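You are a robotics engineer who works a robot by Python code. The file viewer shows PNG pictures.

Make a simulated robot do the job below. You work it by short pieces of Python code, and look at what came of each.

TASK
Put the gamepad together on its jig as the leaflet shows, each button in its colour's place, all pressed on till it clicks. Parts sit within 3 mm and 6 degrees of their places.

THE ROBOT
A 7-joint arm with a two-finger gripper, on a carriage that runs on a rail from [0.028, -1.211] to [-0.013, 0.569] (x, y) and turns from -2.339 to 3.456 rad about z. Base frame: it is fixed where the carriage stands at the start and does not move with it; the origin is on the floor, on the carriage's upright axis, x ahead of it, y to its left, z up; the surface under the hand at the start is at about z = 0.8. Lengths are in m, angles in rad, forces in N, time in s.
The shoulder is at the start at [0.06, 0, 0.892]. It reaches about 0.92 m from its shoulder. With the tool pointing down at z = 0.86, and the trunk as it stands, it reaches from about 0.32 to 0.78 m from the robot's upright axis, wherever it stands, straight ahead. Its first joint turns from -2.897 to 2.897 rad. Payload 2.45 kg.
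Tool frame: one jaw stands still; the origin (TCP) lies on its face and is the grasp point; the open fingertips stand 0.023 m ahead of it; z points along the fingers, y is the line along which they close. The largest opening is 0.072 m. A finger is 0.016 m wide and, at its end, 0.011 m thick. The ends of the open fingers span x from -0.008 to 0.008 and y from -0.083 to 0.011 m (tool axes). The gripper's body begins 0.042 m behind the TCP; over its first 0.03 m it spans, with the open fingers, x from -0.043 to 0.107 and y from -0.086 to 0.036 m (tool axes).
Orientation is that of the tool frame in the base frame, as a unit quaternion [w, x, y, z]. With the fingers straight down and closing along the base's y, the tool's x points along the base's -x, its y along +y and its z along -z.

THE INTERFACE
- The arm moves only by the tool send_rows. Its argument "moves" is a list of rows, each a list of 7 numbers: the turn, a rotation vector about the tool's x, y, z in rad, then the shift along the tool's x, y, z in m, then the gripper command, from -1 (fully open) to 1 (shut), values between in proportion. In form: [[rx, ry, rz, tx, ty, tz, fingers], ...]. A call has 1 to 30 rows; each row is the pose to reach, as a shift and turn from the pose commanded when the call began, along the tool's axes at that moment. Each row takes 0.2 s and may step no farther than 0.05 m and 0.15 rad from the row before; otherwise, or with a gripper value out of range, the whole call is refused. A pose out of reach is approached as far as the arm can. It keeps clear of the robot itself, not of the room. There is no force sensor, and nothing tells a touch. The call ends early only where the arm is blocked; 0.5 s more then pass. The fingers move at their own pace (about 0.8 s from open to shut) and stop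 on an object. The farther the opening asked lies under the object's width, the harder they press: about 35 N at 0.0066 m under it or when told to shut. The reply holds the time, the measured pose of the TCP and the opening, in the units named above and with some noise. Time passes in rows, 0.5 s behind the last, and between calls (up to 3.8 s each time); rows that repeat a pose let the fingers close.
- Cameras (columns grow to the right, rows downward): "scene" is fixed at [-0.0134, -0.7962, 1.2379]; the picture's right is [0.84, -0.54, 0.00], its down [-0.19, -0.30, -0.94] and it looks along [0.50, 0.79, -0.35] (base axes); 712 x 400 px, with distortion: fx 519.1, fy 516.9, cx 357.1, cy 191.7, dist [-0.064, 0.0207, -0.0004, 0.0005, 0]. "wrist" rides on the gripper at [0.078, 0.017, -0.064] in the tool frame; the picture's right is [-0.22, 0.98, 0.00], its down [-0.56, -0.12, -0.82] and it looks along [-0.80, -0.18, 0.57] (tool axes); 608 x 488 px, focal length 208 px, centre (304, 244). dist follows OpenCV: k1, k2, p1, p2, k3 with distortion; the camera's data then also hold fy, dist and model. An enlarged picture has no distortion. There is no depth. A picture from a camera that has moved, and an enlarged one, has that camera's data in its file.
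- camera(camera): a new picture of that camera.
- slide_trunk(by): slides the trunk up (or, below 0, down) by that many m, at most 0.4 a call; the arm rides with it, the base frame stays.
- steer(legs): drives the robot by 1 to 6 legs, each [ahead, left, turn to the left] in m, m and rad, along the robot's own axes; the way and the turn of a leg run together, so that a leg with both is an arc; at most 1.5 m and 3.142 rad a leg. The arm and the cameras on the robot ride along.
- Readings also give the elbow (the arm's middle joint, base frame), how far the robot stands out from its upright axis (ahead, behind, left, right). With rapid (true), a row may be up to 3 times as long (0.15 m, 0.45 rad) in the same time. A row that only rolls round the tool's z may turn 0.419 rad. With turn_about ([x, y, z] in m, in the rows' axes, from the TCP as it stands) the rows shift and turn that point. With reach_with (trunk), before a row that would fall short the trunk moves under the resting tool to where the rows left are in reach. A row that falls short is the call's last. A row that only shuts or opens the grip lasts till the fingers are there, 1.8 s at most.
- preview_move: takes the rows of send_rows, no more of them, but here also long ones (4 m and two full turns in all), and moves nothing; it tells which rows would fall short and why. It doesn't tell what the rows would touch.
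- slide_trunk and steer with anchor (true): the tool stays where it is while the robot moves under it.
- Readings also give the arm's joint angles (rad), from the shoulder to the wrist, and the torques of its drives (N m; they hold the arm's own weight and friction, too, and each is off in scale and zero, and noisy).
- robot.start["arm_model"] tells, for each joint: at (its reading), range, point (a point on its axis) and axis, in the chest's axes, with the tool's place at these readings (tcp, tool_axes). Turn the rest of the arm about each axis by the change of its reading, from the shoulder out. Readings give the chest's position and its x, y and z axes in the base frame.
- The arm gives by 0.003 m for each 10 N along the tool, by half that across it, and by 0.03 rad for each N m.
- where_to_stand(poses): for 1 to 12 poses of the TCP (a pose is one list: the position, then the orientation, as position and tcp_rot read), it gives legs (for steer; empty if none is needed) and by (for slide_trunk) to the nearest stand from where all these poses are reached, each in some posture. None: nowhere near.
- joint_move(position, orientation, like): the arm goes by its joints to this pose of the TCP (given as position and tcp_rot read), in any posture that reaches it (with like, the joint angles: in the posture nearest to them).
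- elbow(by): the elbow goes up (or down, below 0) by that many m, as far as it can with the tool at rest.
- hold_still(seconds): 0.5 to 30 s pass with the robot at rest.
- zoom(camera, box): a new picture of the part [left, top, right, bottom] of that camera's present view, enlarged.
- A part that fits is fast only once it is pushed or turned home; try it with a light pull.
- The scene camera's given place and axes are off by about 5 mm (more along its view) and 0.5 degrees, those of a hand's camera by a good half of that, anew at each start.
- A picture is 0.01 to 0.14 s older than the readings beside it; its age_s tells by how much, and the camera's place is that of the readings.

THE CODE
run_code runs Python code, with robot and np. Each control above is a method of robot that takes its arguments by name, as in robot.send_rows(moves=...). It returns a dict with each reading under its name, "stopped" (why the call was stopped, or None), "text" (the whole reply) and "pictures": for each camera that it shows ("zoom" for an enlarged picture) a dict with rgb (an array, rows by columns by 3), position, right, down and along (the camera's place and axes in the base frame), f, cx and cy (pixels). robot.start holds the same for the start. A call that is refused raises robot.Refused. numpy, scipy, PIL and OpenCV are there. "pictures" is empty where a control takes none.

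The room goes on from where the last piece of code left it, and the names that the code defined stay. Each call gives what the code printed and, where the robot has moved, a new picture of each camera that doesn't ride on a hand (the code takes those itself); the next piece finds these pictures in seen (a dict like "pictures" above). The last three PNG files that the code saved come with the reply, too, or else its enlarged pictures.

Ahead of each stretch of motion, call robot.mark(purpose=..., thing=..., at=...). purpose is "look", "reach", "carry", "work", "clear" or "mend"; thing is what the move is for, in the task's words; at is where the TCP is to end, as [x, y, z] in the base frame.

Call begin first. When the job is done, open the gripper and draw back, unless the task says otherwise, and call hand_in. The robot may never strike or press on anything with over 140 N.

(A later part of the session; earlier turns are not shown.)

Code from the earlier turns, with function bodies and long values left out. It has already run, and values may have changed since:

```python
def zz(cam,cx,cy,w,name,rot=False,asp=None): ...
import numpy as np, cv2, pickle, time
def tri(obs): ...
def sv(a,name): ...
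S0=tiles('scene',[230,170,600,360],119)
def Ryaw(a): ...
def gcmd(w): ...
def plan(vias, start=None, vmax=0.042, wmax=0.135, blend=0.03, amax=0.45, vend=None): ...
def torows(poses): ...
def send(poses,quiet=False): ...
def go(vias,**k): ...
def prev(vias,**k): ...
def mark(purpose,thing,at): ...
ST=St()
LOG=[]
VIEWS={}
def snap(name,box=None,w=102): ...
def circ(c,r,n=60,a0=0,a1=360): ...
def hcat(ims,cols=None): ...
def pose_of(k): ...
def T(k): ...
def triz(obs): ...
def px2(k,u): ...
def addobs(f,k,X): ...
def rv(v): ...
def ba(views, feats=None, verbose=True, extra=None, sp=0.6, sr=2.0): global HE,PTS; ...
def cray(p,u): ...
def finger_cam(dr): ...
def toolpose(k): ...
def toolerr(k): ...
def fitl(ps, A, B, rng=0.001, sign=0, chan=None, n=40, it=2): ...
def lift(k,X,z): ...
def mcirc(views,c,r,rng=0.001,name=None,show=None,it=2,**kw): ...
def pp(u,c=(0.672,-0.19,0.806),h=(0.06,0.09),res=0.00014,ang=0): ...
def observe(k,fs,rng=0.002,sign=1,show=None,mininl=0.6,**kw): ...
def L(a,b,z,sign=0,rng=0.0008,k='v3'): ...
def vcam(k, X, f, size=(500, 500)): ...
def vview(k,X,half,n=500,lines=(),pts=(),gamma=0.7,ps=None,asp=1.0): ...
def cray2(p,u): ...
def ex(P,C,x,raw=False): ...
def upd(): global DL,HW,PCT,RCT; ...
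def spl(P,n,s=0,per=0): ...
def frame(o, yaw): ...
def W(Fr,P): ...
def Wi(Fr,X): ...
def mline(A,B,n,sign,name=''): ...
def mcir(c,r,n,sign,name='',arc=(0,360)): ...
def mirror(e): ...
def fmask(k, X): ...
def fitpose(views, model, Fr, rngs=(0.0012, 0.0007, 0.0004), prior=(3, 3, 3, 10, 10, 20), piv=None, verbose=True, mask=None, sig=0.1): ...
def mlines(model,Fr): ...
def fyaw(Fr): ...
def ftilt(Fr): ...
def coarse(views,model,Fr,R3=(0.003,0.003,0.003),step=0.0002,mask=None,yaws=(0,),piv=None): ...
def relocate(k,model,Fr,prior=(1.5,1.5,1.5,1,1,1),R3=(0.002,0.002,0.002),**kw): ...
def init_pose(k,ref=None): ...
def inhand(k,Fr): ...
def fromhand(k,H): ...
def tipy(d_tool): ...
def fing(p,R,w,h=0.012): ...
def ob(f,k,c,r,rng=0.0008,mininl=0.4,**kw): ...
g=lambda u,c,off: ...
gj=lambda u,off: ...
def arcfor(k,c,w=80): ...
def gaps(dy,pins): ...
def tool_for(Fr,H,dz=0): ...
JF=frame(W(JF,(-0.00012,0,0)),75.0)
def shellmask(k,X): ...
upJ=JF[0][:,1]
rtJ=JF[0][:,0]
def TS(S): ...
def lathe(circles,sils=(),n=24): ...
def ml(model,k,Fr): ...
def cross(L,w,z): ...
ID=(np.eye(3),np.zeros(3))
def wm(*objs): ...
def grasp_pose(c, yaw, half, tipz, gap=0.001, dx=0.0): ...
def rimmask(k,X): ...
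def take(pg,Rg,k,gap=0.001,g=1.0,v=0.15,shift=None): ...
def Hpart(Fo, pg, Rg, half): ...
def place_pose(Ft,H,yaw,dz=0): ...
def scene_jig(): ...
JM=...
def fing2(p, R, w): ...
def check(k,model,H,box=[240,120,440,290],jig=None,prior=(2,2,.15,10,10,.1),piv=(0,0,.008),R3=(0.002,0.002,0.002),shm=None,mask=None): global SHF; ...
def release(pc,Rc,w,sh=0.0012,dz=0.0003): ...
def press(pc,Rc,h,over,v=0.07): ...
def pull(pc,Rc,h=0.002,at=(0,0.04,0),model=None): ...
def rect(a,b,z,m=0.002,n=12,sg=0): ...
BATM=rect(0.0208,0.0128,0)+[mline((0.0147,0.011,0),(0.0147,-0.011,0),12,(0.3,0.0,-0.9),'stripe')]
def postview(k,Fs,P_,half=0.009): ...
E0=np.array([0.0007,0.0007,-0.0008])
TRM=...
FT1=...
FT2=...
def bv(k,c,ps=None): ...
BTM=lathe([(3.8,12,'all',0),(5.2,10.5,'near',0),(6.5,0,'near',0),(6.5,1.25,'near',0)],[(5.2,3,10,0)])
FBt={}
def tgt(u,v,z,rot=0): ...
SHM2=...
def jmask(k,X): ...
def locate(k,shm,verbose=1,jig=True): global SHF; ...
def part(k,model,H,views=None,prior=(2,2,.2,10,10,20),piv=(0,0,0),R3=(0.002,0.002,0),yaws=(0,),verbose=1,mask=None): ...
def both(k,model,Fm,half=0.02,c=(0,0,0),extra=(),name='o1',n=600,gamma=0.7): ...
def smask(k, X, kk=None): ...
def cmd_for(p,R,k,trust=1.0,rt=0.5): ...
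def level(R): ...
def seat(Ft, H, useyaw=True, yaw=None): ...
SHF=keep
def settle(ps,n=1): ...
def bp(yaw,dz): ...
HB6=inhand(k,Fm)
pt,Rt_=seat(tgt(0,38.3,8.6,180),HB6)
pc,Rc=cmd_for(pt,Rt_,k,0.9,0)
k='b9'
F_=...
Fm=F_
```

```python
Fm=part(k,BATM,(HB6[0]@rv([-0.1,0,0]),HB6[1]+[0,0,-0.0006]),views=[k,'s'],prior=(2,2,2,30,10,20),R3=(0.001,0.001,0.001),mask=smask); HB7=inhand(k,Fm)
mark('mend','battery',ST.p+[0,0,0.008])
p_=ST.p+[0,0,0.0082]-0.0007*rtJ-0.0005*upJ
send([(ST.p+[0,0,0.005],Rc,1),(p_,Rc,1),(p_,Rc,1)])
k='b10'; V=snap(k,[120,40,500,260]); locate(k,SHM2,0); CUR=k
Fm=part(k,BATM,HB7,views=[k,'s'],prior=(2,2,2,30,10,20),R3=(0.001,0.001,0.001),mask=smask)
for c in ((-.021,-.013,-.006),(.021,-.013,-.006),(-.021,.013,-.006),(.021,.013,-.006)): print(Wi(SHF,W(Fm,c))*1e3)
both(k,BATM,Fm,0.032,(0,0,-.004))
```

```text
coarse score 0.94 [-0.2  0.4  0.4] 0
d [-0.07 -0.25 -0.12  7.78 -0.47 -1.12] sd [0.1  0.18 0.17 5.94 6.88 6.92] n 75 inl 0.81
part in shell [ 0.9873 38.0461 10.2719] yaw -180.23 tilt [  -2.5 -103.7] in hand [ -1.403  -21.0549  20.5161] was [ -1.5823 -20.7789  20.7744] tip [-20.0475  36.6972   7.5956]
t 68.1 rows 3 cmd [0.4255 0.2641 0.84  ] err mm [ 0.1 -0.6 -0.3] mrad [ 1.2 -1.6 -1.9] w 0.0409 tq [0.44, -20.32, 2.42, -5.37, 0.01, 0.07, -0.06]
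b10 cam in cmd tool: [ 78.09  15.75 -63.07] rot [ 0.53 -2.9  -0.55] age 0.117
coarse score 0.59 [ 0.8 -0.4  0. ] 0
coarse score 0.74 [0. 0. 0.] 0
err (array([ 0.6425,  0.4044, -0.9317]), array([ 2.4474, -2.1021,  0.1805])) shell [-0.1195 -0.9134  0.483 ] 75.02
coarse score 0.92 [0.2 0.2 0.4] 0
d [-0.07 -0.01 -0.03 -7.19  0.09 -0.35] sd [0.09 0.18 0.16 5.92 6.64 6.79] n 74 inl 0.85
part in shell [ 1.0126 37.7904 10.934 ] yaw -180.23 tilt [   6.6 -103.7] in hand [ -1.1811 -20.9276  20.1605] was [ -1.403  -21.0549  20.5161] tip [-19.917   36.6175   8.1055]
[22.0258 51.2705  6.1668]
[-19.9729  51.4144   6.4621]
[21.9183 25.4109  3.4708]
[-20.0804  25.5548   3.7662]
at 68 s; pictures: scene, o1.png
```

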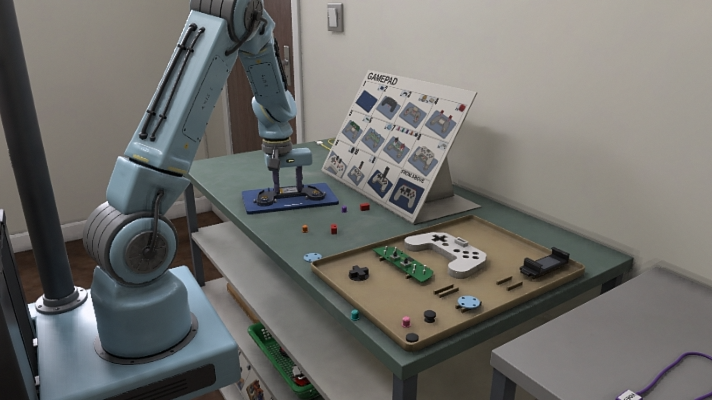

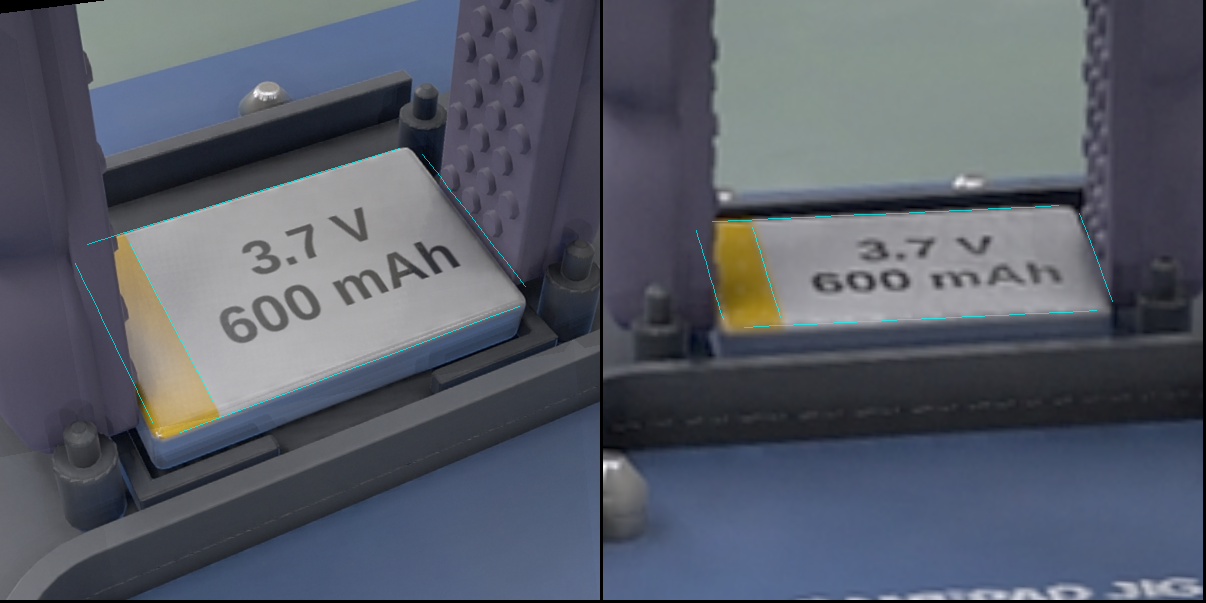

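```python
BATM[-1]=mline((0.0143,0.011,0),(0.0143,-0.011,0),12,(0.3,0.0,-0.9),'stripe')
p_=ST.p-0.0005*rtJ-0.0006*upJ
pc=p_-[0,0,0.0012]
mark('work','battery',pc)
send([(p_,Rc,1)]+plan([(pc-[0,0,0.008],Rc,1,0.06)],start=(p_,Rc,1)))
k='b11'; V=snap(k,[120,40,500,260]); locate(k,SHM2,0); CUR=k
Fm=part(k,BATM,(HB6[0],HB6[1]+[0,0.0003,0]),views=[k,'s'],prior=(2,2,2,30,10,20),R3=(0.0015,0.0015,0.0015),mask=smask)
both(k,BATM,Fm,0.032,(0,0,-.004))
```

```text
t 69.5 rows 5 cmd [0.4249 0.2637 0.8308] err mm [-1.5  0.6  6.6] mrad [-2.7 -9.6 -1.9] w 0.0409 tq [1.02, -11.68, -0.17, -2.02, -0.26, -0.51, 0.0]
b11 cam in cmd tool: [ 76.88  19.14 -69.87] rot [10.54  1.82  0.54] age 0.118
coarse score 0.55 [-0.8  0.6 -1.2] 0
coarse score 0.73 [-0.4 -0.2  0. ] 0
err (array([-0.5094,  0.869 ,  7.0243]), array([ -4.6228, -10.07  ,  -0.706 ])) shell [-0.5285 -1.0742  0.4796] 75.11
coarse score 0.72 [-0.7 -0.7 -0.9] 0
d [  0.     0.24   0.18   8.96   0.22 -10.54] sd [0.11 0.24 0.16 6.33 6.78 9.09] n 72 inl 0.68
part in shell [ 0.1988 38.2357  7.958 ] yaw -180.86 tilt [-3.2  9.2] in hand [ -2.0403 -21.1714  22.0928] was [ -1.5823 -20.4789  21.3744] tip [-20.9691  36.2486   6.8694]
at 70 s; pictures: scene, o1.png
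```

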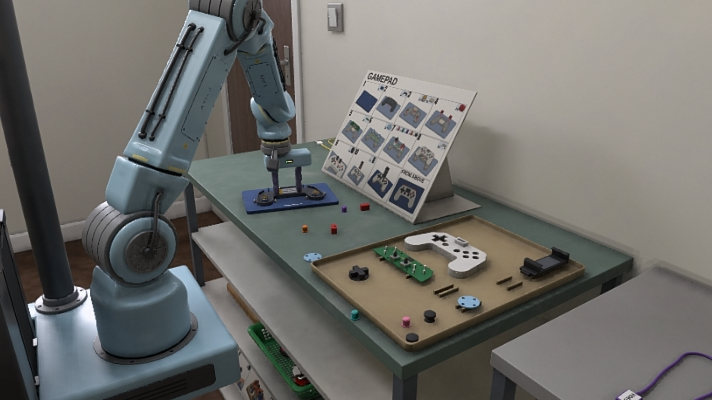

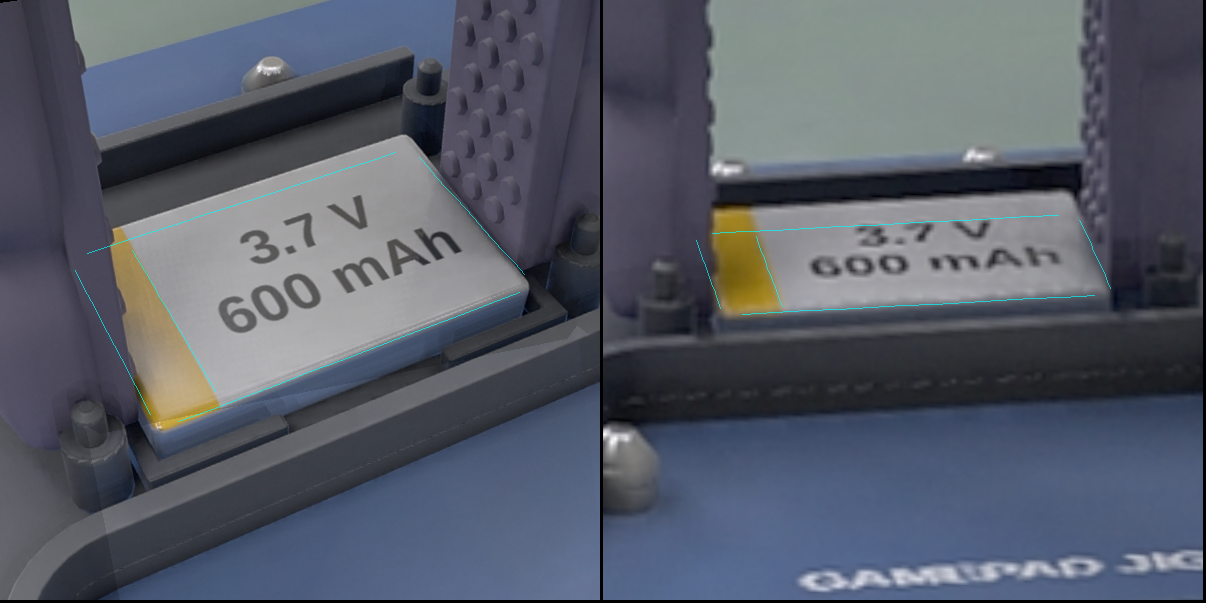

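```python
Fm=part(k,BATM,(HB7[0],HB7[1]+[0,0.0004,0]),views=[k,'s'],prior=(2,2,2,30,10,20),R3=(0.001,0.001,0.001),mask=smask)
for c in ((-.021,-.013,-.006),(.021,-.013,-.006),(-.021,.013,-.006),(.021,.013,-.006)): print(Wi(SHF,W(Fm,c))*1e3)
both(k,BATM,Fm,0.032,(0,0,-.004))
```

```text
coarse score 0.99 [ 0.  -0.2  0. ] 0
d [-0.03 -0.01  0.04  6.82  0.77  1.46] sd [0.1  0.21 0.18 6.39 7.22 7.32] n 74 inl 0.80
part in shell [-0.305  37.8145  9.5871] yaw -180.21 tilt [ -3.7 -85. ] in hand [ -1.611  -20.6833  20.461 ] was [ -1.403  -20.6549  20.5161] tip [-20.9691  36.2486   6.8694]
[20.7661 51.1916  4.7848]
[-21.2333  51.3633   4.644 ]
[20.6676 25.286   2.5738]
[-21.3318  25.4577   2.433 ]
at 70 s; pictures: o1.png
```

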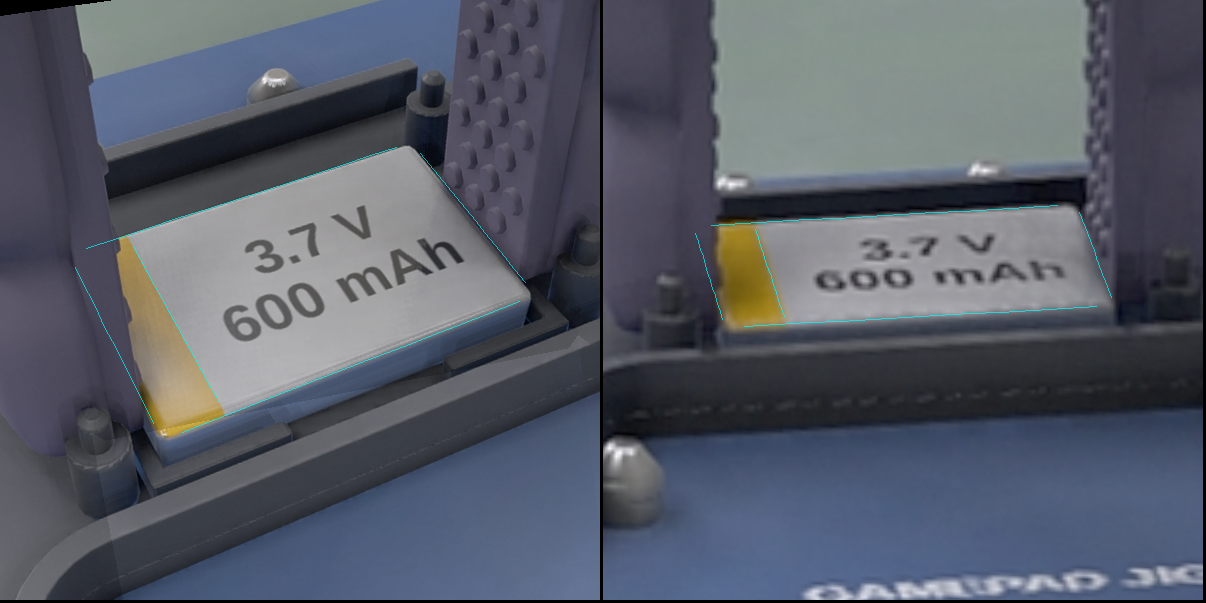

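```python
z0=ST.p+[0,0,0.0078]; pc=z0+0.0018*upJ
mark('mend','battery',pc)
send([(z0-[0,0,0.003],Rc,1),(z0,Rc,1),(z0,Rc,gcmd(0.047)),(pc,Rc,gcmd(0.047)),(pc,Rc,gcmd(0.047)),(pc,Rc,1)])
mark('work','battery',pc)
go([(pc-[0,0,0.009],Rc,1,0.08)])
k='b12'; V=snap(k,[120,40,500,260]); locate(k,SHM2,0); CUR=k
Fm=part(k,BATM,(HB6[0],np.array([0,-0.0206,0.0212])),views=[k,'s'],prior=(2,2,2,30,10,20),R3=(0.0015,0.0015,0.0015),mask=smask)
both(k,BATM,Fm,0.032,(0,0,-.004))
Fs=pull(pc,Rc,0.0022,at=(0,.038,0),model=SHM2)
sv(vview('s',W(Fm,(0,0,-.004)),0.032,600)[0],'o2')
```

```text
t 71.7 rows 6 cmd [0.4254 0.2654 0.8386] err mm [ 1.   0.3 -0.3] mrad [ 1.2 -1.6  0.9] w 0.0409 tq [0.12, -20.61, 2.18, -5.27, -0.03, -0.03, -0.02]
t 72.5 rows 3 cmd [0.4254 0.2654 0.8296] err mm [0.5 0.5 8.8] mrad [ -1.5 -11.2  -1.9] w 0.0409 tq [-0.18, -11.46, 0.26, -0.6, 0.01, 0.1, -0.01]
b12 cam in cmd tool: [ 77.8   17.41 -71.37] rot [ 9.77 -3.68 -0.37] age 0.12
coarse score 0.50 [ 0.6 -1.2  0.2] 0
coarse score 0.72 [ 0.6 -0.8  0. ] -0.5
err (array([-0.0296,  1.0914,  7.5851]), array([  0.118 , -10.5908,   0.6011])) shell [-0.1957 -1.7637  0.4712] 74.85
coarse score 0.95 [0.1 1.3 0.3] 0
d [-0.18 -0.07 -0.15 -3.53  0.29  0.76] sd [0.11 0.22 0.15 5.72 6.62 8.75] n 76 inl 0.68
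part in shell [-0.4184 37.9222  8.347 ] yaw -179.87 tilt [-2.6 -8. ] in hand [  1.2301 -20.68    21.0542] was [  0.  -20.6  21.2] tip [-21.0854  39.089    6.2313]
t 73.5 rows 3 cmd [0.4254 0.2654 0.8408] err mm [ 0.8 -1.4 -0.1] mrad [-0.4 -2.8 -1.9] w 0.0409 tq [0.0, -20.52, 2.2, -5.22, -0.06, -0.11, 0.0]
coarse score 0.72 [ 0.2  0.  -0.2] 0
d [ 0.13 -0.05  0.11 -0.93  0.25 -1.21] sd [0.06 0.28 0.11 0.89 0.78 2.16] n 430 inl 0.78
shell rose (mm) at the part: [ 0.35 -0.06 -0.11] tilt [-2.  -0.9]
at 73 s; pictures: scene, o1.png, o2.png
```

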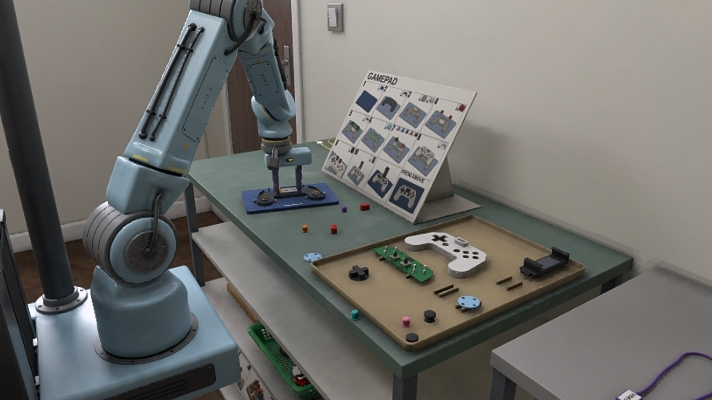

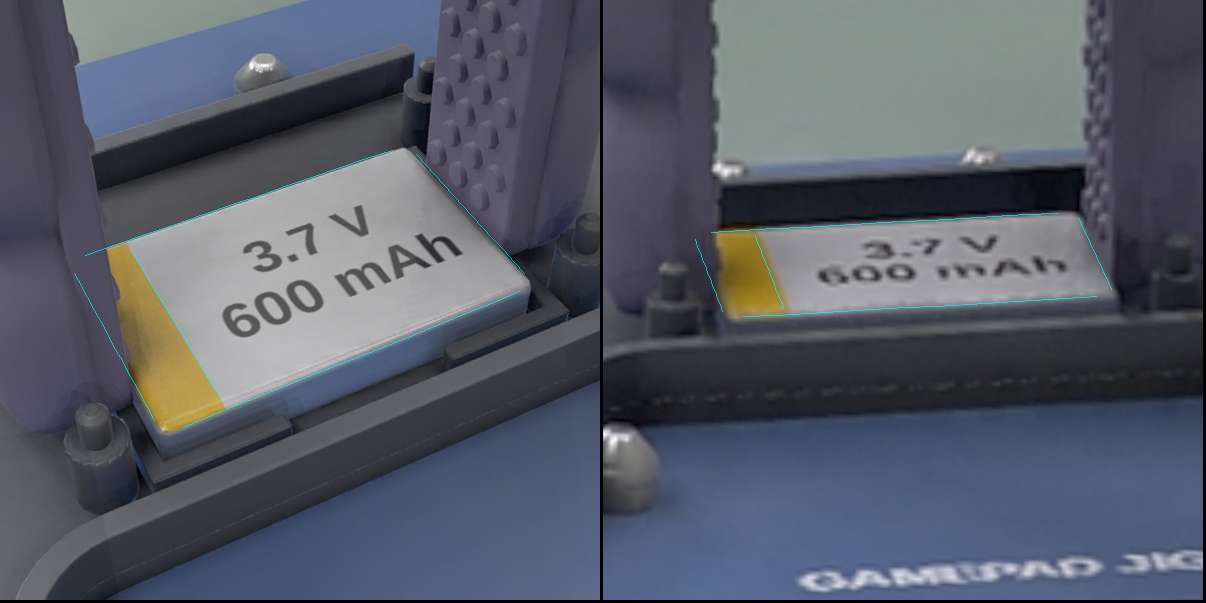

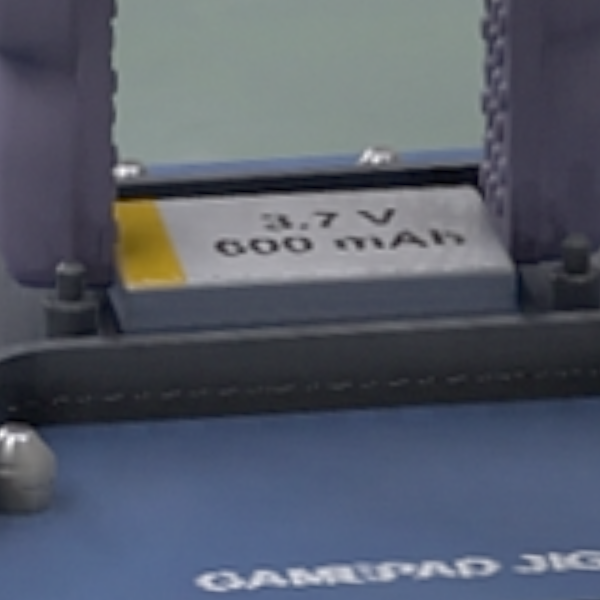

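```python
SHF=(SHF[0],SHF[1]+0.00035*rtJ)
mark('work','battery',pc)
ps=plan([(pc-[0,0,0.012],Rc,1,0.1)]); ps+=[ps[-1],(pc-[0,0,0.005],Rc,1)]
send(ps+[(pc,Rc,1)])
mark('clear','battery',pc+[0,0,0.03])
send([(pc,Rc,gcmd(0.047)),(pc+0.0006*Rc[:,1],Rc,gcmd(0.047))])
VIEWS['s']['tiles']=S0
# leaflet plane: corners of the FROM ABOVE panel in two wrist views
im1,a1=vview('v0',(0.64,0.04,0.86),0.08,600); im2,a2=vview('m1',(0.64,0.04,0.86),0.08,600); im3,a3=vview('s',(0.64,0.04,0.86),0.08,600)
sv(hcat([im1,im3]),'o1')
```

```text
t 75.1 rows 7 cmd [0.4254 0.2654 0.8386] err mm [-0.4  0.1 -0.6] mrad [ 1.2 -1.6  0.9] w 0.0409 tq [0.4, -20.01, 2.21, -5.11, -0.03, 0.14, -0.03]
t 76.1 rows 2 cmd [0.4248 0.2656 0.8386] err mm [-0.1 -1.7 -0. ] mrad [-1.6 -1.2  0.9] w 0.0468 tq [-0.25, -20.46, 2.03, -5.04, -0.09, -0.14, 0.02]
at 76 s; pictures: scene, o1.png
```

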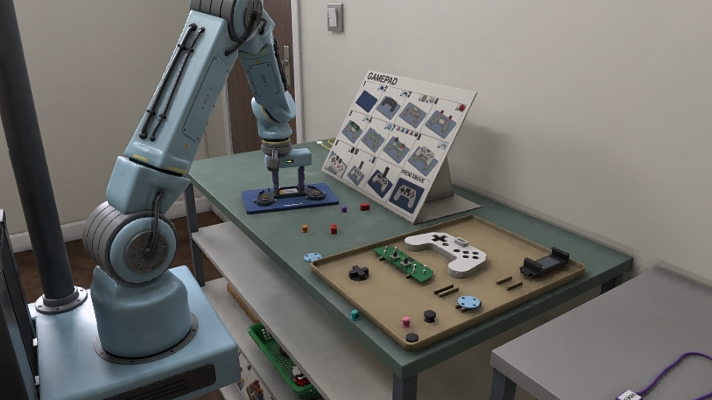

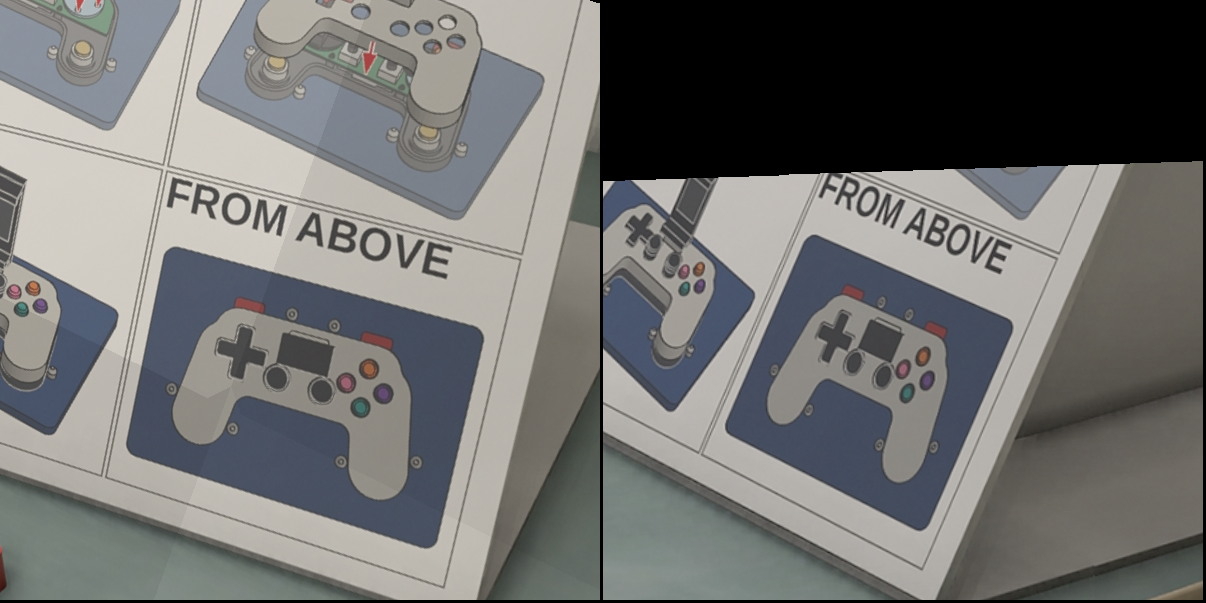

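```python
LP=np.array([tri([(a1,np.array(u)+.5),(a3,np.array(w)-[603,0]+.5)])[0] for u,w in (((520,260),(1057,259)),((444,586),(923,568)),((106,477),(704,455)),((431,48),(431+603,48)))[:3]]); print(LP)
nL=np.cross(LP[0]-LP[1],LP[2]-LP[1]); nL/=np.linalg.norm(nL); nL*=-np.sign(nL[0]); print(nL)
def leafgap(p,R,w=0.072):
    pts=[(x,y,z) for x in(-.043,.107) for y in(-.086,.036) for z in(-.042,-.072)]+[(x,y,.023) for x in(-.008,.008) for y in(.011,-w-.011)]
    X=p+np.array(pts)@R.T; return ((X-LP[1])@nL).min()
cT2=W(FT2,(0,.0026,0)); cT1=W(FT1,(0,.0026,0))
for yw,half in ((76.9,.010),(-103.1,.010),(-193.1,.006),(-13.1,.006)):
    pg,Rg=grasp_pose(cT2,yw,half,cT2[2]-0.0055); print(yw,pg,leafgap(pg,Rg,0.028))
```

```text
[[ 0.645  -0.0176  0.886 ]
 [ 0.602  -0.017   0.8115]
 [ 0.6044  0.0828  0.8105]]
[-0.8657  0.0255  0.4999]
76.9 [0.5488 0.1028 0.83  ] -0.0010247923516875578
-103.1 [0.5693 0.098  0.83  ] 0.012629889424188703
-193.1 [0.5576 0.0941 0.83  ] -0.03402059273216901
-13.1 [0.5605 0.1068 0.83  ] 0.026652068573855305
at 76 s; pictures: none, as the robot has not moved
```

```python
def TRB(k,Fr):
    c=Wi(Fr,pose_of(k)[1]); out=list(TRM)
    for P_,N,sg,nm in TRM[:4]:
        if (c-P_[0])@N[0]>0.01: out.append((P_-[0,0,0.0128],N,0,nm+'b'))
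    return out
pg,Rg=grasp_pose(cT1,fyaw(FT1)-90,0.006,cT1[2]-0.0055,gap=0.0015)
mark('reach','trigger',pg)
a=ST.p.copy()
send(settle(plan([(a+[0,0,0.02],ST.R,ST.g,0.4),(a+[0.003,-0.04,0.05],Ryaw(73),gcmd(0.019)),(pg-E0+[-0.002,0.03,0.05],Rg,gcmd(0.019)),(pg-E0+[0,0,0.014],Rg,gcmd(0.019),0.5)])))
k='t1'; V=snap(k,[190,110,540,290]); init_pose(k); sv(V['full']['rgb'],'l1')
relocate(k,wm((TRB,FT1),(TRB,FT2),(BTM,FBt['purple']),(BTM,FBt['orange'])),ID,verbose=2); print(toolerr(k))
```

```text
t 78.6 rows 11 cmd [0.4355 0.0358 0.8447] err mm [-0.7 -1.8  1.2] mrad [ 4.5  0.4 -1.9] w 0.0188 tq [-0.21, -16.21, 0.73, -4.85, -0.09, -0.16, 0.05]
t1 cam in cmd tool: [ 78.01  17.46 -64.01] rot [-1.19 -3.7   1.04] age 0.092
coarse score 0.97 [-0.2  0.4  0. ] 0
d [-0.08 -0.08 -0.02  0.02 -0.26  0.3 ] sd [0.11 0.12 0.15 0.86 0.75 0.6 ] n 241 inl 0.93
   t1 T 5 / 5 med 0.03 inl 1.00
   t1 R 6 / 6 med -0.01 inl 1.00
   t1 B 14 / 14 med -0.00 inl 1.00
   t1 L 8 / 8 med -0.04 inl 1.00
   t1 h 16 / 16 med 0.02 inl 1.00
   t1 Tb 14 / 14 med -0.00 inl 1.00
   t1 Lb 8 / 8 med 0.02 inl 1.00
   t1 c3.8_12.0 15 / 15 med -0.00 inl 1.00
   t1 c5.2_10.5 14 / 14 med 0.04 inl 0.86
   t1 c6.5_0.0 14 / 14 med 0.01 inl 1.00
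   t1 c6.5_1.2 14 / 14 med -0.10 inl 0.71
   t1 s5.2_1 6 / 6 med -0.02 inl 1.00
   t1 c3.8_12.0 23 / 24 med 0.00 inl 0.83
   t1 c5.2_10.5 24 / 24 med 0.04 inl 0.96
   t1 c6.5_0.0 24 / 24 med 0.04 inl 0.83
   t1 c6.5_1.2 24 / 24 med -0.04 inl 1.00
   t1 s5.2_-1 6 / 6 med -0.01 inl 0.83
   t1 s5.2_1 6 / 6 med -0.00 inl 1.00
(array([0.1877, 0.1819, 0.1982]), array([ 3.8138, -0.3845, -1.3421]))
at 79 s; pictures: scene, l1.png
```

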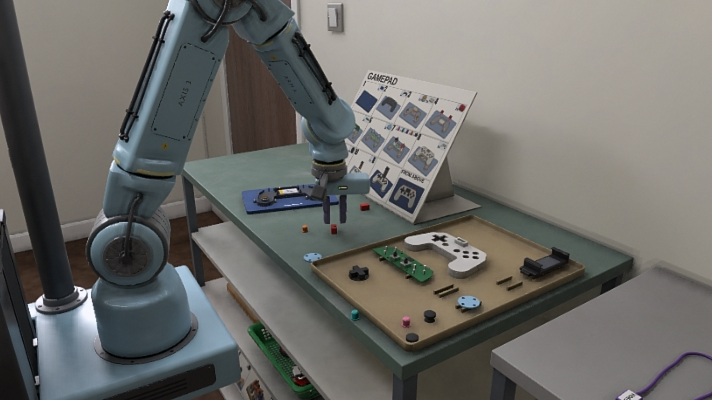

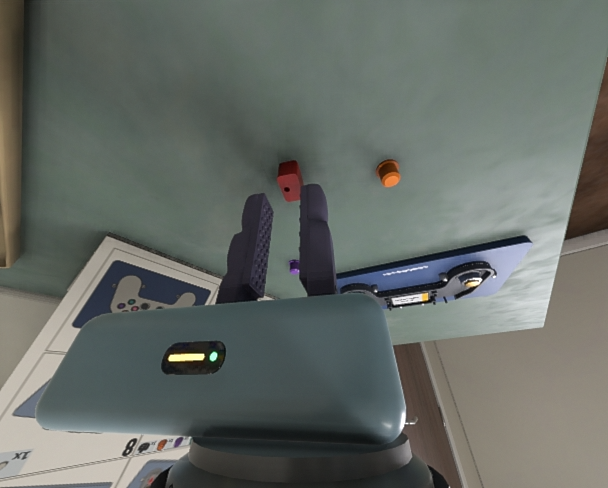

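```python
take(pg,Rg,k,gap=0.0015) if False else None
def take(pg,Rg,k,gap=0.0015,g=1.0,v=0.15,trust=0.8,shift=None):
    pc,Rc=cmd_for(pg,Rg,k,trust,0); w=ST.g; hgt=ST.p[2]-pc[2]
    ps=plan([(pc+[0,0,min(0.009,hgt*0.65)],Rc,w,v*1.5),(pc,Rc,w,v)],blend=0.003)
    p2=pc-Rc[:,1]*(gap if shift is None else shift)
    return send(ps+[(p2,Rc,w),(p2,Rc,g)])
def Hexp(Fo,pg,Rg,c,half,pen=0.0003):
    t=Rg.T@(Fo[1]-pg); t[1]+=(pen-half)-(Rg.T@(c-pg))[1]; return (Rg.T@Fo[0],t)
take(pg,Rg,k)
HT=Hexp(FT1,pg,Rg,cT1,0.006)
scene_jig(); SHF=fitpose(['s'],SHM2,coarse(['s'],SHM2,SHF,(0.0012,0.0012,0),yaws=(-0.5,0,0.5)),rngs=(0.0006,0.0004),prior=(2,2,.02,.1,.1,10),piv=(0,.018,.005)); print(Wi(JF,SHF[1])*1e3,fyaw(SHF))
pt,Rt_=seat(tgt(42,66.3,15.5),HT)
mark('carry','trigger',pt)
a=ST.p.copy(); h=np.array([0,0,0.012]); yw=fyaw(SHF)-90
send(settle(plan([(a+[0,0,0.022],ST.R,1,0.4),(a+[0.008,0.04,0.055],Ryaw(52),1),(pt-E0+[-0.008,-0.03,0.05],Ryaw(yw+6),1),(pt-E0+h+[0,0,0.012],Rt_,1,0.6),(pt-E0+h,Rt_,1,0.2)])))
k='t2'; V=snap(k,[130,0,480,260]); CUR=k; locate(k,SHM2,0)
Fm=part(k,TRB,HT,views=[k,'s'],prior=(2,2,2,10,10,20),R3=(0.0015,0.0015,0.0015),mask=smask)
def postl(u,v,r,z0,z1): return [W(SHF,circ(np.array([u,v,z])*1e-3,r*1e-3)) for z in (z0,z1)]
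both(k,TRB,Fm,0.02,(0,0.002,-.012),postl(42,66.3,1.4,2.6,11.2))
```

```text
t 80.3 rows 5 cmd [0.4372 0.0356 0.8299] err mm [-0.9 -1.4  0.9] mrad [ 4.5  0.4 -3.2] w 0.0111 tq [-0.02, -17.17, 1.18, -4.48, -0.01, -0.02, -0.01]
coarse score 0.69 [-0.2 -0.2  0. ] 0
d [ 0.15 -0.07 -0.   -0.    0.   -0.21] sd [0.05 0.09 0.02 0.1  0.1  1.91] n 404 inl 0.74
[ 0.0951 -2.0374  0.4705] 74.83725617658905
t 83.8 rows 16 cmd [0.4952 0.2833 0.854 ] err mm [-1.  -0.8 -0.4] mrad [-0.5 -4.   6. ] w 0.0111 tq [0.08, -24.54, 0.89, -5.77, -0.04, 0.23, -0.05]
t2 cam in cmd tool: [ 78.7   15.71 -63.33] rot [ 1.19 -1.86 -5.41] age 0.113
coarse score 0.44 [-0.2 -0.8  0.6] 0
coarse score 0.65 [0.2 0.2 0. ] 0
err (array([-0.2882, -0.0717, -1.1546]), array([-1.0293, -2.0146,  5.8544])) shell [ 0.2302 -1.9202  0.472 ] 74.92
coarse score 0.99 [-0.7  0.3  0.5] 0
d [ 0.15 -0.02 -0.14 -0.66  2.28  1.56] sd [ 0.11  0.1   0.1   8.9   7.06 15.3 ] n 70 inl 0.90
part in shell [40.7644 65.4169 27.5076] yaw 0.35 tilt [2.  3.5] in hand [ 0.5471 -8.0234 17.144 ] was [ 0.  -8.3 17.5] tip [41.2771 73.4262 21.6292]
at 84 s; pictures: scene, o1.png
```

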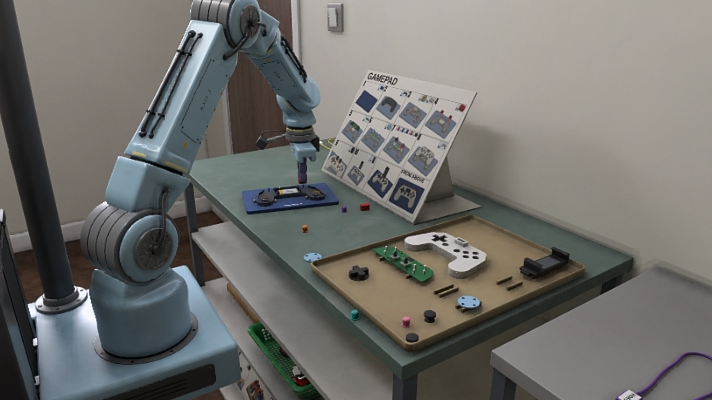

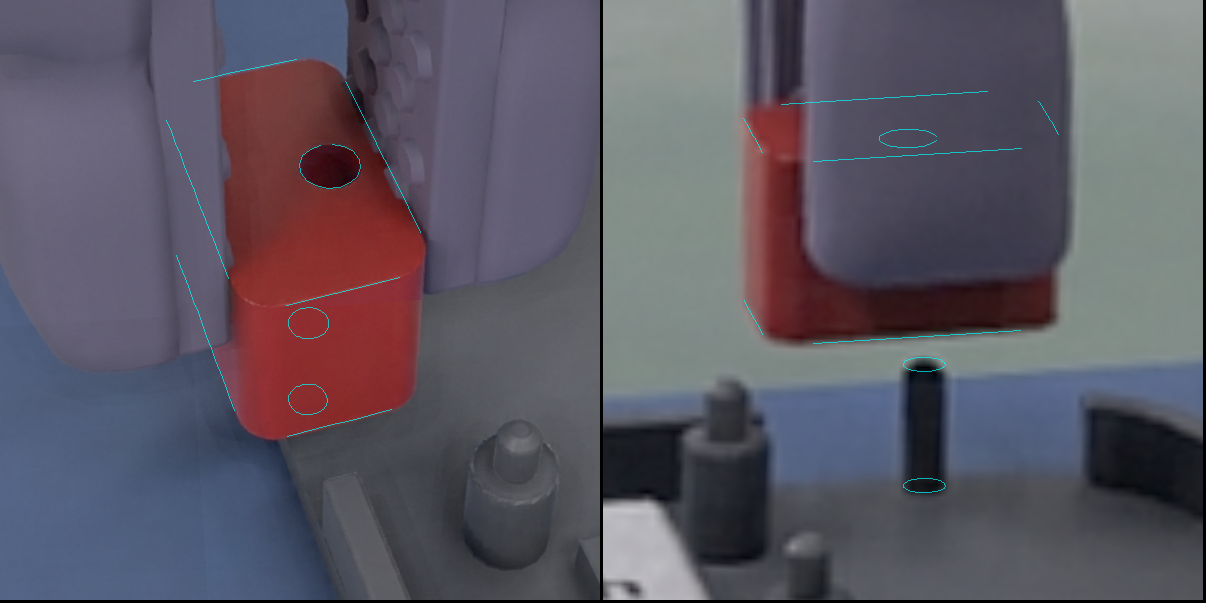

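```python
def insert(pc,Rc,slow_to,over,step=0.002,fast=0.0035):
    # first shift sideways, go down gently to slow_to above the seat, then press over-travel
    h=ST.p[2]-pc[2]-0.0004; hs=[h]
    while h>-over+1e-6:
        h=max(h-(step if h>slow_to else fast),-over); hs.append(h)
    return send([(pc+[0,0,z],Rc,ST.g) for z in hs+[hs[-1]]])
HT2=inhand(k,Fm)
pt,Rt_=seat(tgt(42,66.3,15.5),HT2); pc,Rc=cmd_for(pt,Rt_,k,0.85,0)
mark('work','trigger',pc)
insert(pc,Rc,0.007,0.006)
k='t3'; V=snap(k,[130,0,480,260]); CUR=k; locate(k,SHM2,0)
Fm=part(k,TRB,HT2,views=[k,'s'],prior=(2,2,2,10,10,20),R3=(0.001,0.001,0.001),mask=smask)
both(k,TRM,Fm,0.02,(0,0.002,-.006))
```

```text
t 85.6 rows 9 cmd [0.4966 0.2837 0.8359] err mm [-0.5 -0.6  5.2] mrad [-2.3 -1.7  1.9] w 0.0111 tq [1.31, -16.49, -0.07, -3.23, -0.2, -0.3, -0.08]
t3 cam in cmd tool: [ 77.85  17.88 -69.69] rot [ 1.71 -3.73 -3.73] age 0.098
coarse score 0.39 [1.  0.8 1.4] 0
coarse score 0.61 [0.4 0.  0. ] 0
err (array([ 0.142 , -0.0405,  4.6674]), array([-2.5288, -3.6657,  3.7114])) shell [ 0.6079 -1.9377  0.4833] 74.69
coarse score 0.95 [0. 0. 0.] 0
d [-0.01  0.01  0.   -0.41  1.73  0.07] sd [ 0.11  0.1   0.11  8.9   7.18 15.68] n 68 inl 0.87
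part in shell [41.6983 66.4664 15.27  ] yaw 0.11 tilt [1.7 4.9] in hand [ 0.5534 -8.0088 17.1421] was [ 0.5471 -8.0234 17.144 ] tip [42.2624 74.453   9.3829]
at 86 s; pictures: scene, o1.png
```

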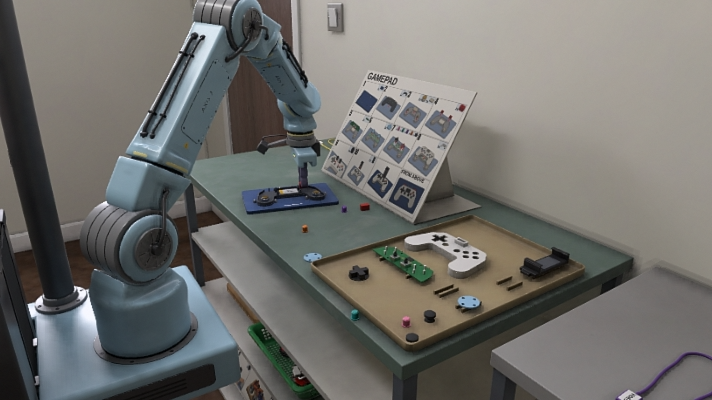

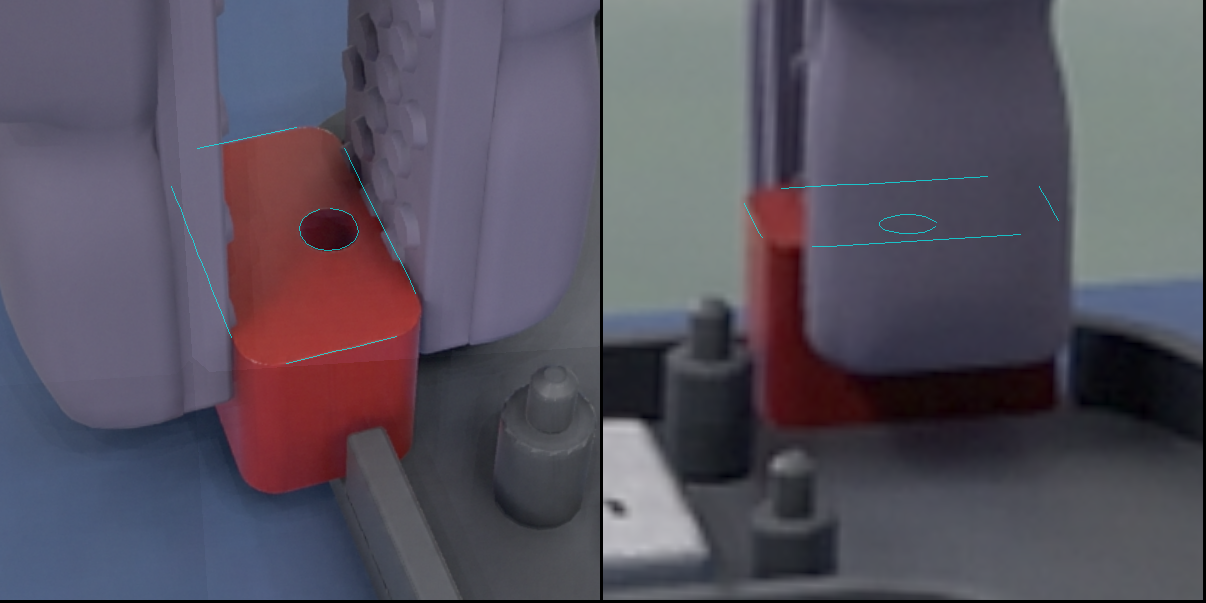

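```python
def pulltest(k,pc,Rc,model,H,shm,h=0.0022,shift=(0,0,0),box=[130,0,480,260],R3=(0.0008,0.0008,0.0008),at=None,smk=True):
    global SHF,CUR
    p1=pc+shift
    send([(pc-[0,0,0.002],Rc,ST.g),(pc+[0,0,0.001],Rc,ST.g),(p1+[0,0,h],Rc,ST.g),(p1+[0,0,h],Rc,ST.g)])
    snap(k,box); CUR=k; init_pose(k); scene_jig()
    relocate(k,wm((JM,JF)),ID,mask=jmask,R3=(0.002,0.002,0.002),prior=(1,1,1,.8,.8,.8),verbose=0)
    F0=(SHF[0],SHF[1]+shift)
    Fs=fitpose([k,'s'],shm,coarse([k,'s'],shm,F0,(0.0014,0.0014,0.002)),rngs=(0.001,0.0006,0.0004),prior=(2,2,2,20,20,10),piv=(0,.03,.005),mask=smask,verbose=0)
    keep=SHF; SHF=Fs
    Fm=part(k,model,H,views=[k,'s'] if smk else [k],prior=(2,2,2 if smk else .1,10,10,20),R3=R3 if smk else None,mask=smask,verbose=0)
    a=Wi(Fs,Fm[1])*[1,1,0]; print('shell now',Wi(JF,Fs[1])*1e3,'%.2f'%fyaw(Fs),'rose at the part %.2f'%((W(Fs,a)[2]-keep[1][2])*1e3))
    SHF=frame((Fs[1][0],Fs[1][1],keep[1][2]),fyaw(Fs))
    return Fm,p1
Fm,pc=pulltest('t4',pc,Rc,TRB,HT2,SHM2,shift=0.0015*upJ-0.0005*rtJ)
both('t4',None,Fm,0.02,(0,0.002,-.006))
```

```text
t 86.5 rows 4 cmd [0.4965 0.2852 0.8441] err mm [ 1.1 -0.8 -2. ] mrad [-2.3 -1.7  3.9] w 0.0111 tq [0.01, -24.62, 0.86, -5.93, -0.08, 0.17, 0.02]
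t4 cam in cmd tool: [ 77.66  16.81 -63.09] rot [ 0.31 -4.18 -4.05] age 0.099
coarse score 0.42 [-0.2 -0.2  0.8] 0
coarse score 0.53 [0.8 0.2 1.6] 0
coarse score 0.96 [-0. -0. -0.] 0
part in shell [42.0776 66.3492 15.5014] yaw -0.07 tilt [2.5 3.9] in hand [ 0.5735 -7.9998 17.1171] was [ 0.5471 -8.0234 17.144 ] tip [42.6789 74.3292  9.5946]
shell now [ 0.8363 -0.3241  2.1983] 74.91 rose at the part 2.06
at 87 s; pictures: scene, o1.png
```

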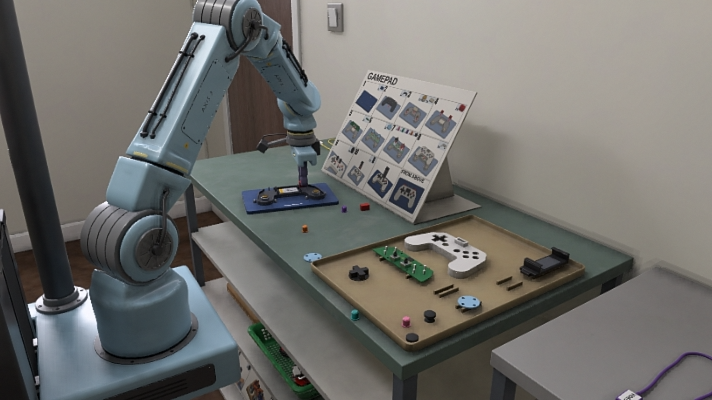

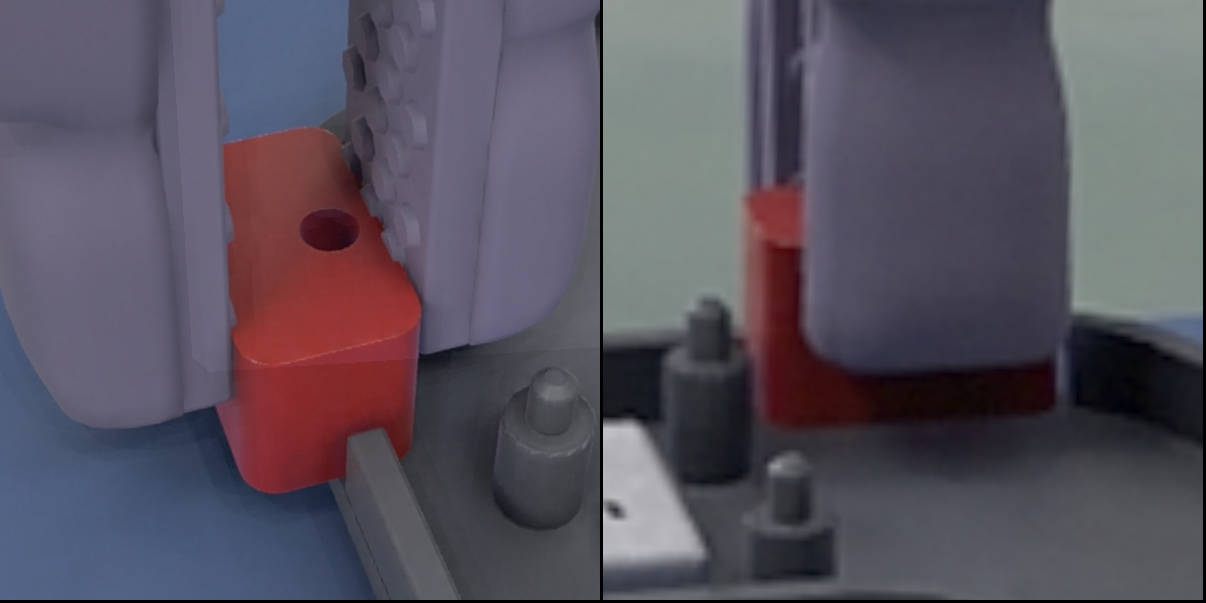

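```python
def release(pc,Rc,w,sh=0.001,dz=0.0002):
    a=pc+[0,0,dz]
    return [(a,Rc,ST.g),(a,Rc,ST.g),(a+0.5*sh*Rc[:,1],Rc,gcmd(w)),(a+sh*Rc[:,1],Rc,gcmd(w))]
mark('clear','trigger',pc+[0,0,0.03])
send(release(pc-0.0005*rtJ,Rc,0.019))
pg,Rg=grasp_pose(cT2,fyaw(FT2)+90,0.006,cT2[2]-0.005,gap=0.0015)
mark('reach','trigger',pg)
a=ST.p.copy(); E0=np.array([0.0003,0.0003,-0.0006])
ps=settle(plan([(a+[0,0,0.02]+0.0005*Rc[:,1],ST.R,ST.g,0.4),(a+[0.012,-0.035,0.045],Rg,ST.g),(pg-E0+[-0.01,0.03,0.045],Rg,ST.g),(pg-E0+[0,0,0.014],Rg,ST.g,0.5)]))
print(min(leafgap(p,R,0.02) for p,R,g in ps))
send(ps)
k='t5'; V=snap(k,[190,60,420,250]); init_pose(k); sv(V['full']['rgb'],'l1')
relocate(k,wm((TRB,FT2),(BTM,FBt['purple'])),ID); print(toolerr(k))
```

```text
t 87.8 rows 4 cmd [0.4963 0.2863 0.8421] err mm [ 0.3 -0.1 -0.4] mrad [-2.3 -1.7  3.9] w 0.0189 tq [-0.24, -24.24, 0.9, -5.78, -0.06, 0.2, -0.01]
0.03437737688479203
t 90.1 rows 10 cmd [0.5603 0.1069 0.8451] err mm [ 0.6 -2.2 -0.4] mrad [6.4 3.3 1.9] w 0.0189 tq [-0.4, -24.57, 0.49, -5.7, -0.11, 0.12, 0.05]
t5 cam in cmd tool: [ 78.18  16.9  -63.49] rot [-5.    3.99 -1.61] age 0.119
coarse score 0.95 [-0.8  0.4  0.4] 0
d [-0.14  0.13  0.38  0.02  0.01 -0.02] sd [0.12 0.12 0.2  0.99 0.98 0.86] n 171 inl 0.90
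(array([ 0.7954, -0.2818, -1.7582]), array([5.7521, 2.7413, 1.6282]))
at 90 s; pictures: scene, l1.png
```

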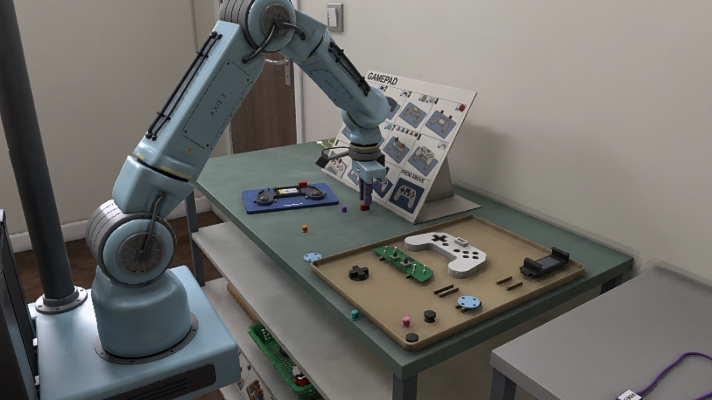

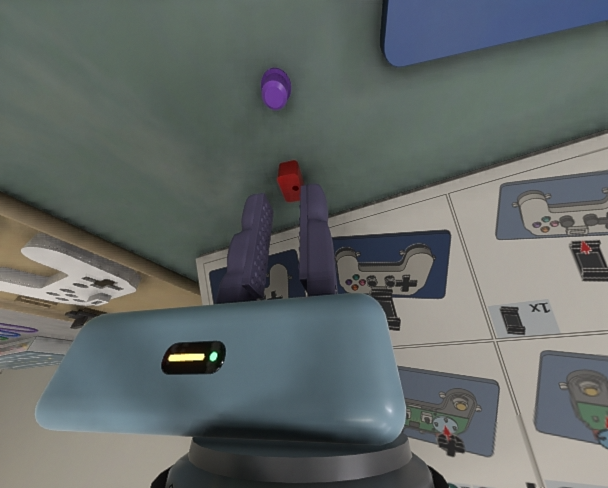

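```python
zz('wrist',390,275,125,'l1',True); zz('wrist',552,250,112,'l2',True); zz('wrist',440,410,110,'l3',True)
```

```text
at 90 s; pictures: l1.png, l2.png, l3.png
```

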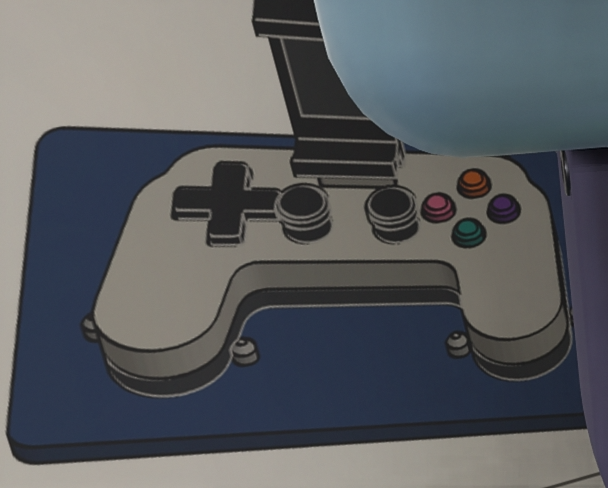

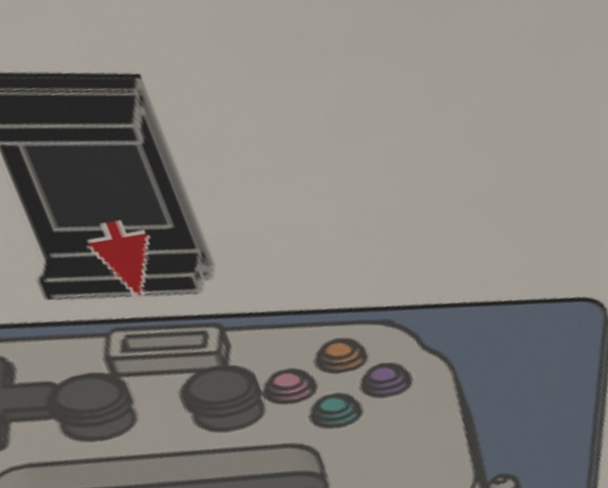

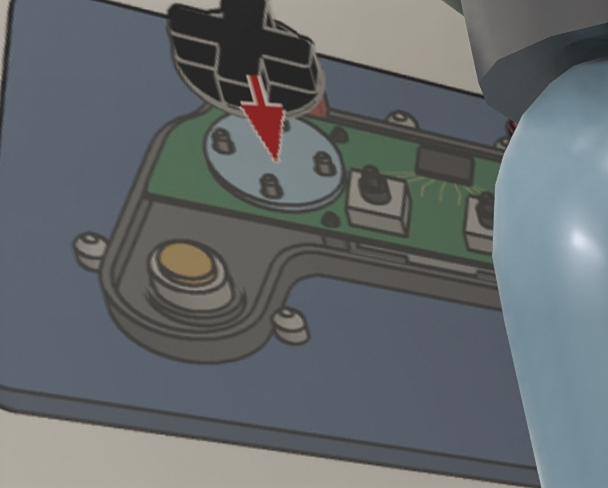

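```python
take(pg,Rg,k,trust=0.7)
HT=Hexp(FT2,pg,Rg,cT2,0.006,pen=0.0005)
scene_jig(); SHF=fitpose(['s'],SHM2,coarse(['s'],SHM2,SHF,(0.0012,0.0012,0),yaws=(-0.5,0,0.5)),rngs=(0.0006,0.0004),prior=(2,2,.02,.1,.1,10),piv=(0,.018,.005)); print(Wi(JF,SHF[1])*1e3,fyaw(SHF))
pt,Rt_=seat(tgt(-42,66.3,15.4),HT)
a=ST.p.copy(); h=np.array([0,0,0.012]); y0=fyaw(FT2)+90; y1=fyaw(SHF)+90
pe=pt-E0; top=pe+[0,0,0.04]; a1=a+[-0.012,0.004,0.045]
vias=[(a+[0,0,0.018],ST.R,1,0.5),(a1,Ryaw(y0+12),1),(a1*0.5+top*0.5+[-0.015,-0.01,0.015],Ryaw((y0+y1)/2),1),(top,Ryaw(y1-8),1),(pe+h+[0,0,0.01],Rt_,1,0.6),(pe+h,Rt_,1,0.2)]
ps=settle(plan(vias,wmax=0.147)); print(len(ps),min(leafgap(p,R,0.012) for p,R,g in ps))
r=robot.preview_move(moves=torows(ps[:30])); print(r['text'])
```

```text
t 91.5 rows 4 cmd [0.5596 0.1059 0.8319] err mm [ 0.7 -1.  -1.2] mrad [6.4 3.3 1.3] w 0.0108 tq [0.03, -24.15, 0.69, -5.63, -0.04, 0.13, -0.02]
coarse score 0.80 [-1.2  0.4  0. ] 0
d [ 0.09  0.03  0.    0.01 -0.01  0.2 ] sd [0.05 0.09 0.02 0.1  0.1  1.67] n 444 inl 0.76
[-0.266   0.1104  0.4842] 74.91829622497677
26 0.03570007057109359
every row is in reach
at 92 s; pictures: scene, 810_zoom.png, 811_zoom.png
```

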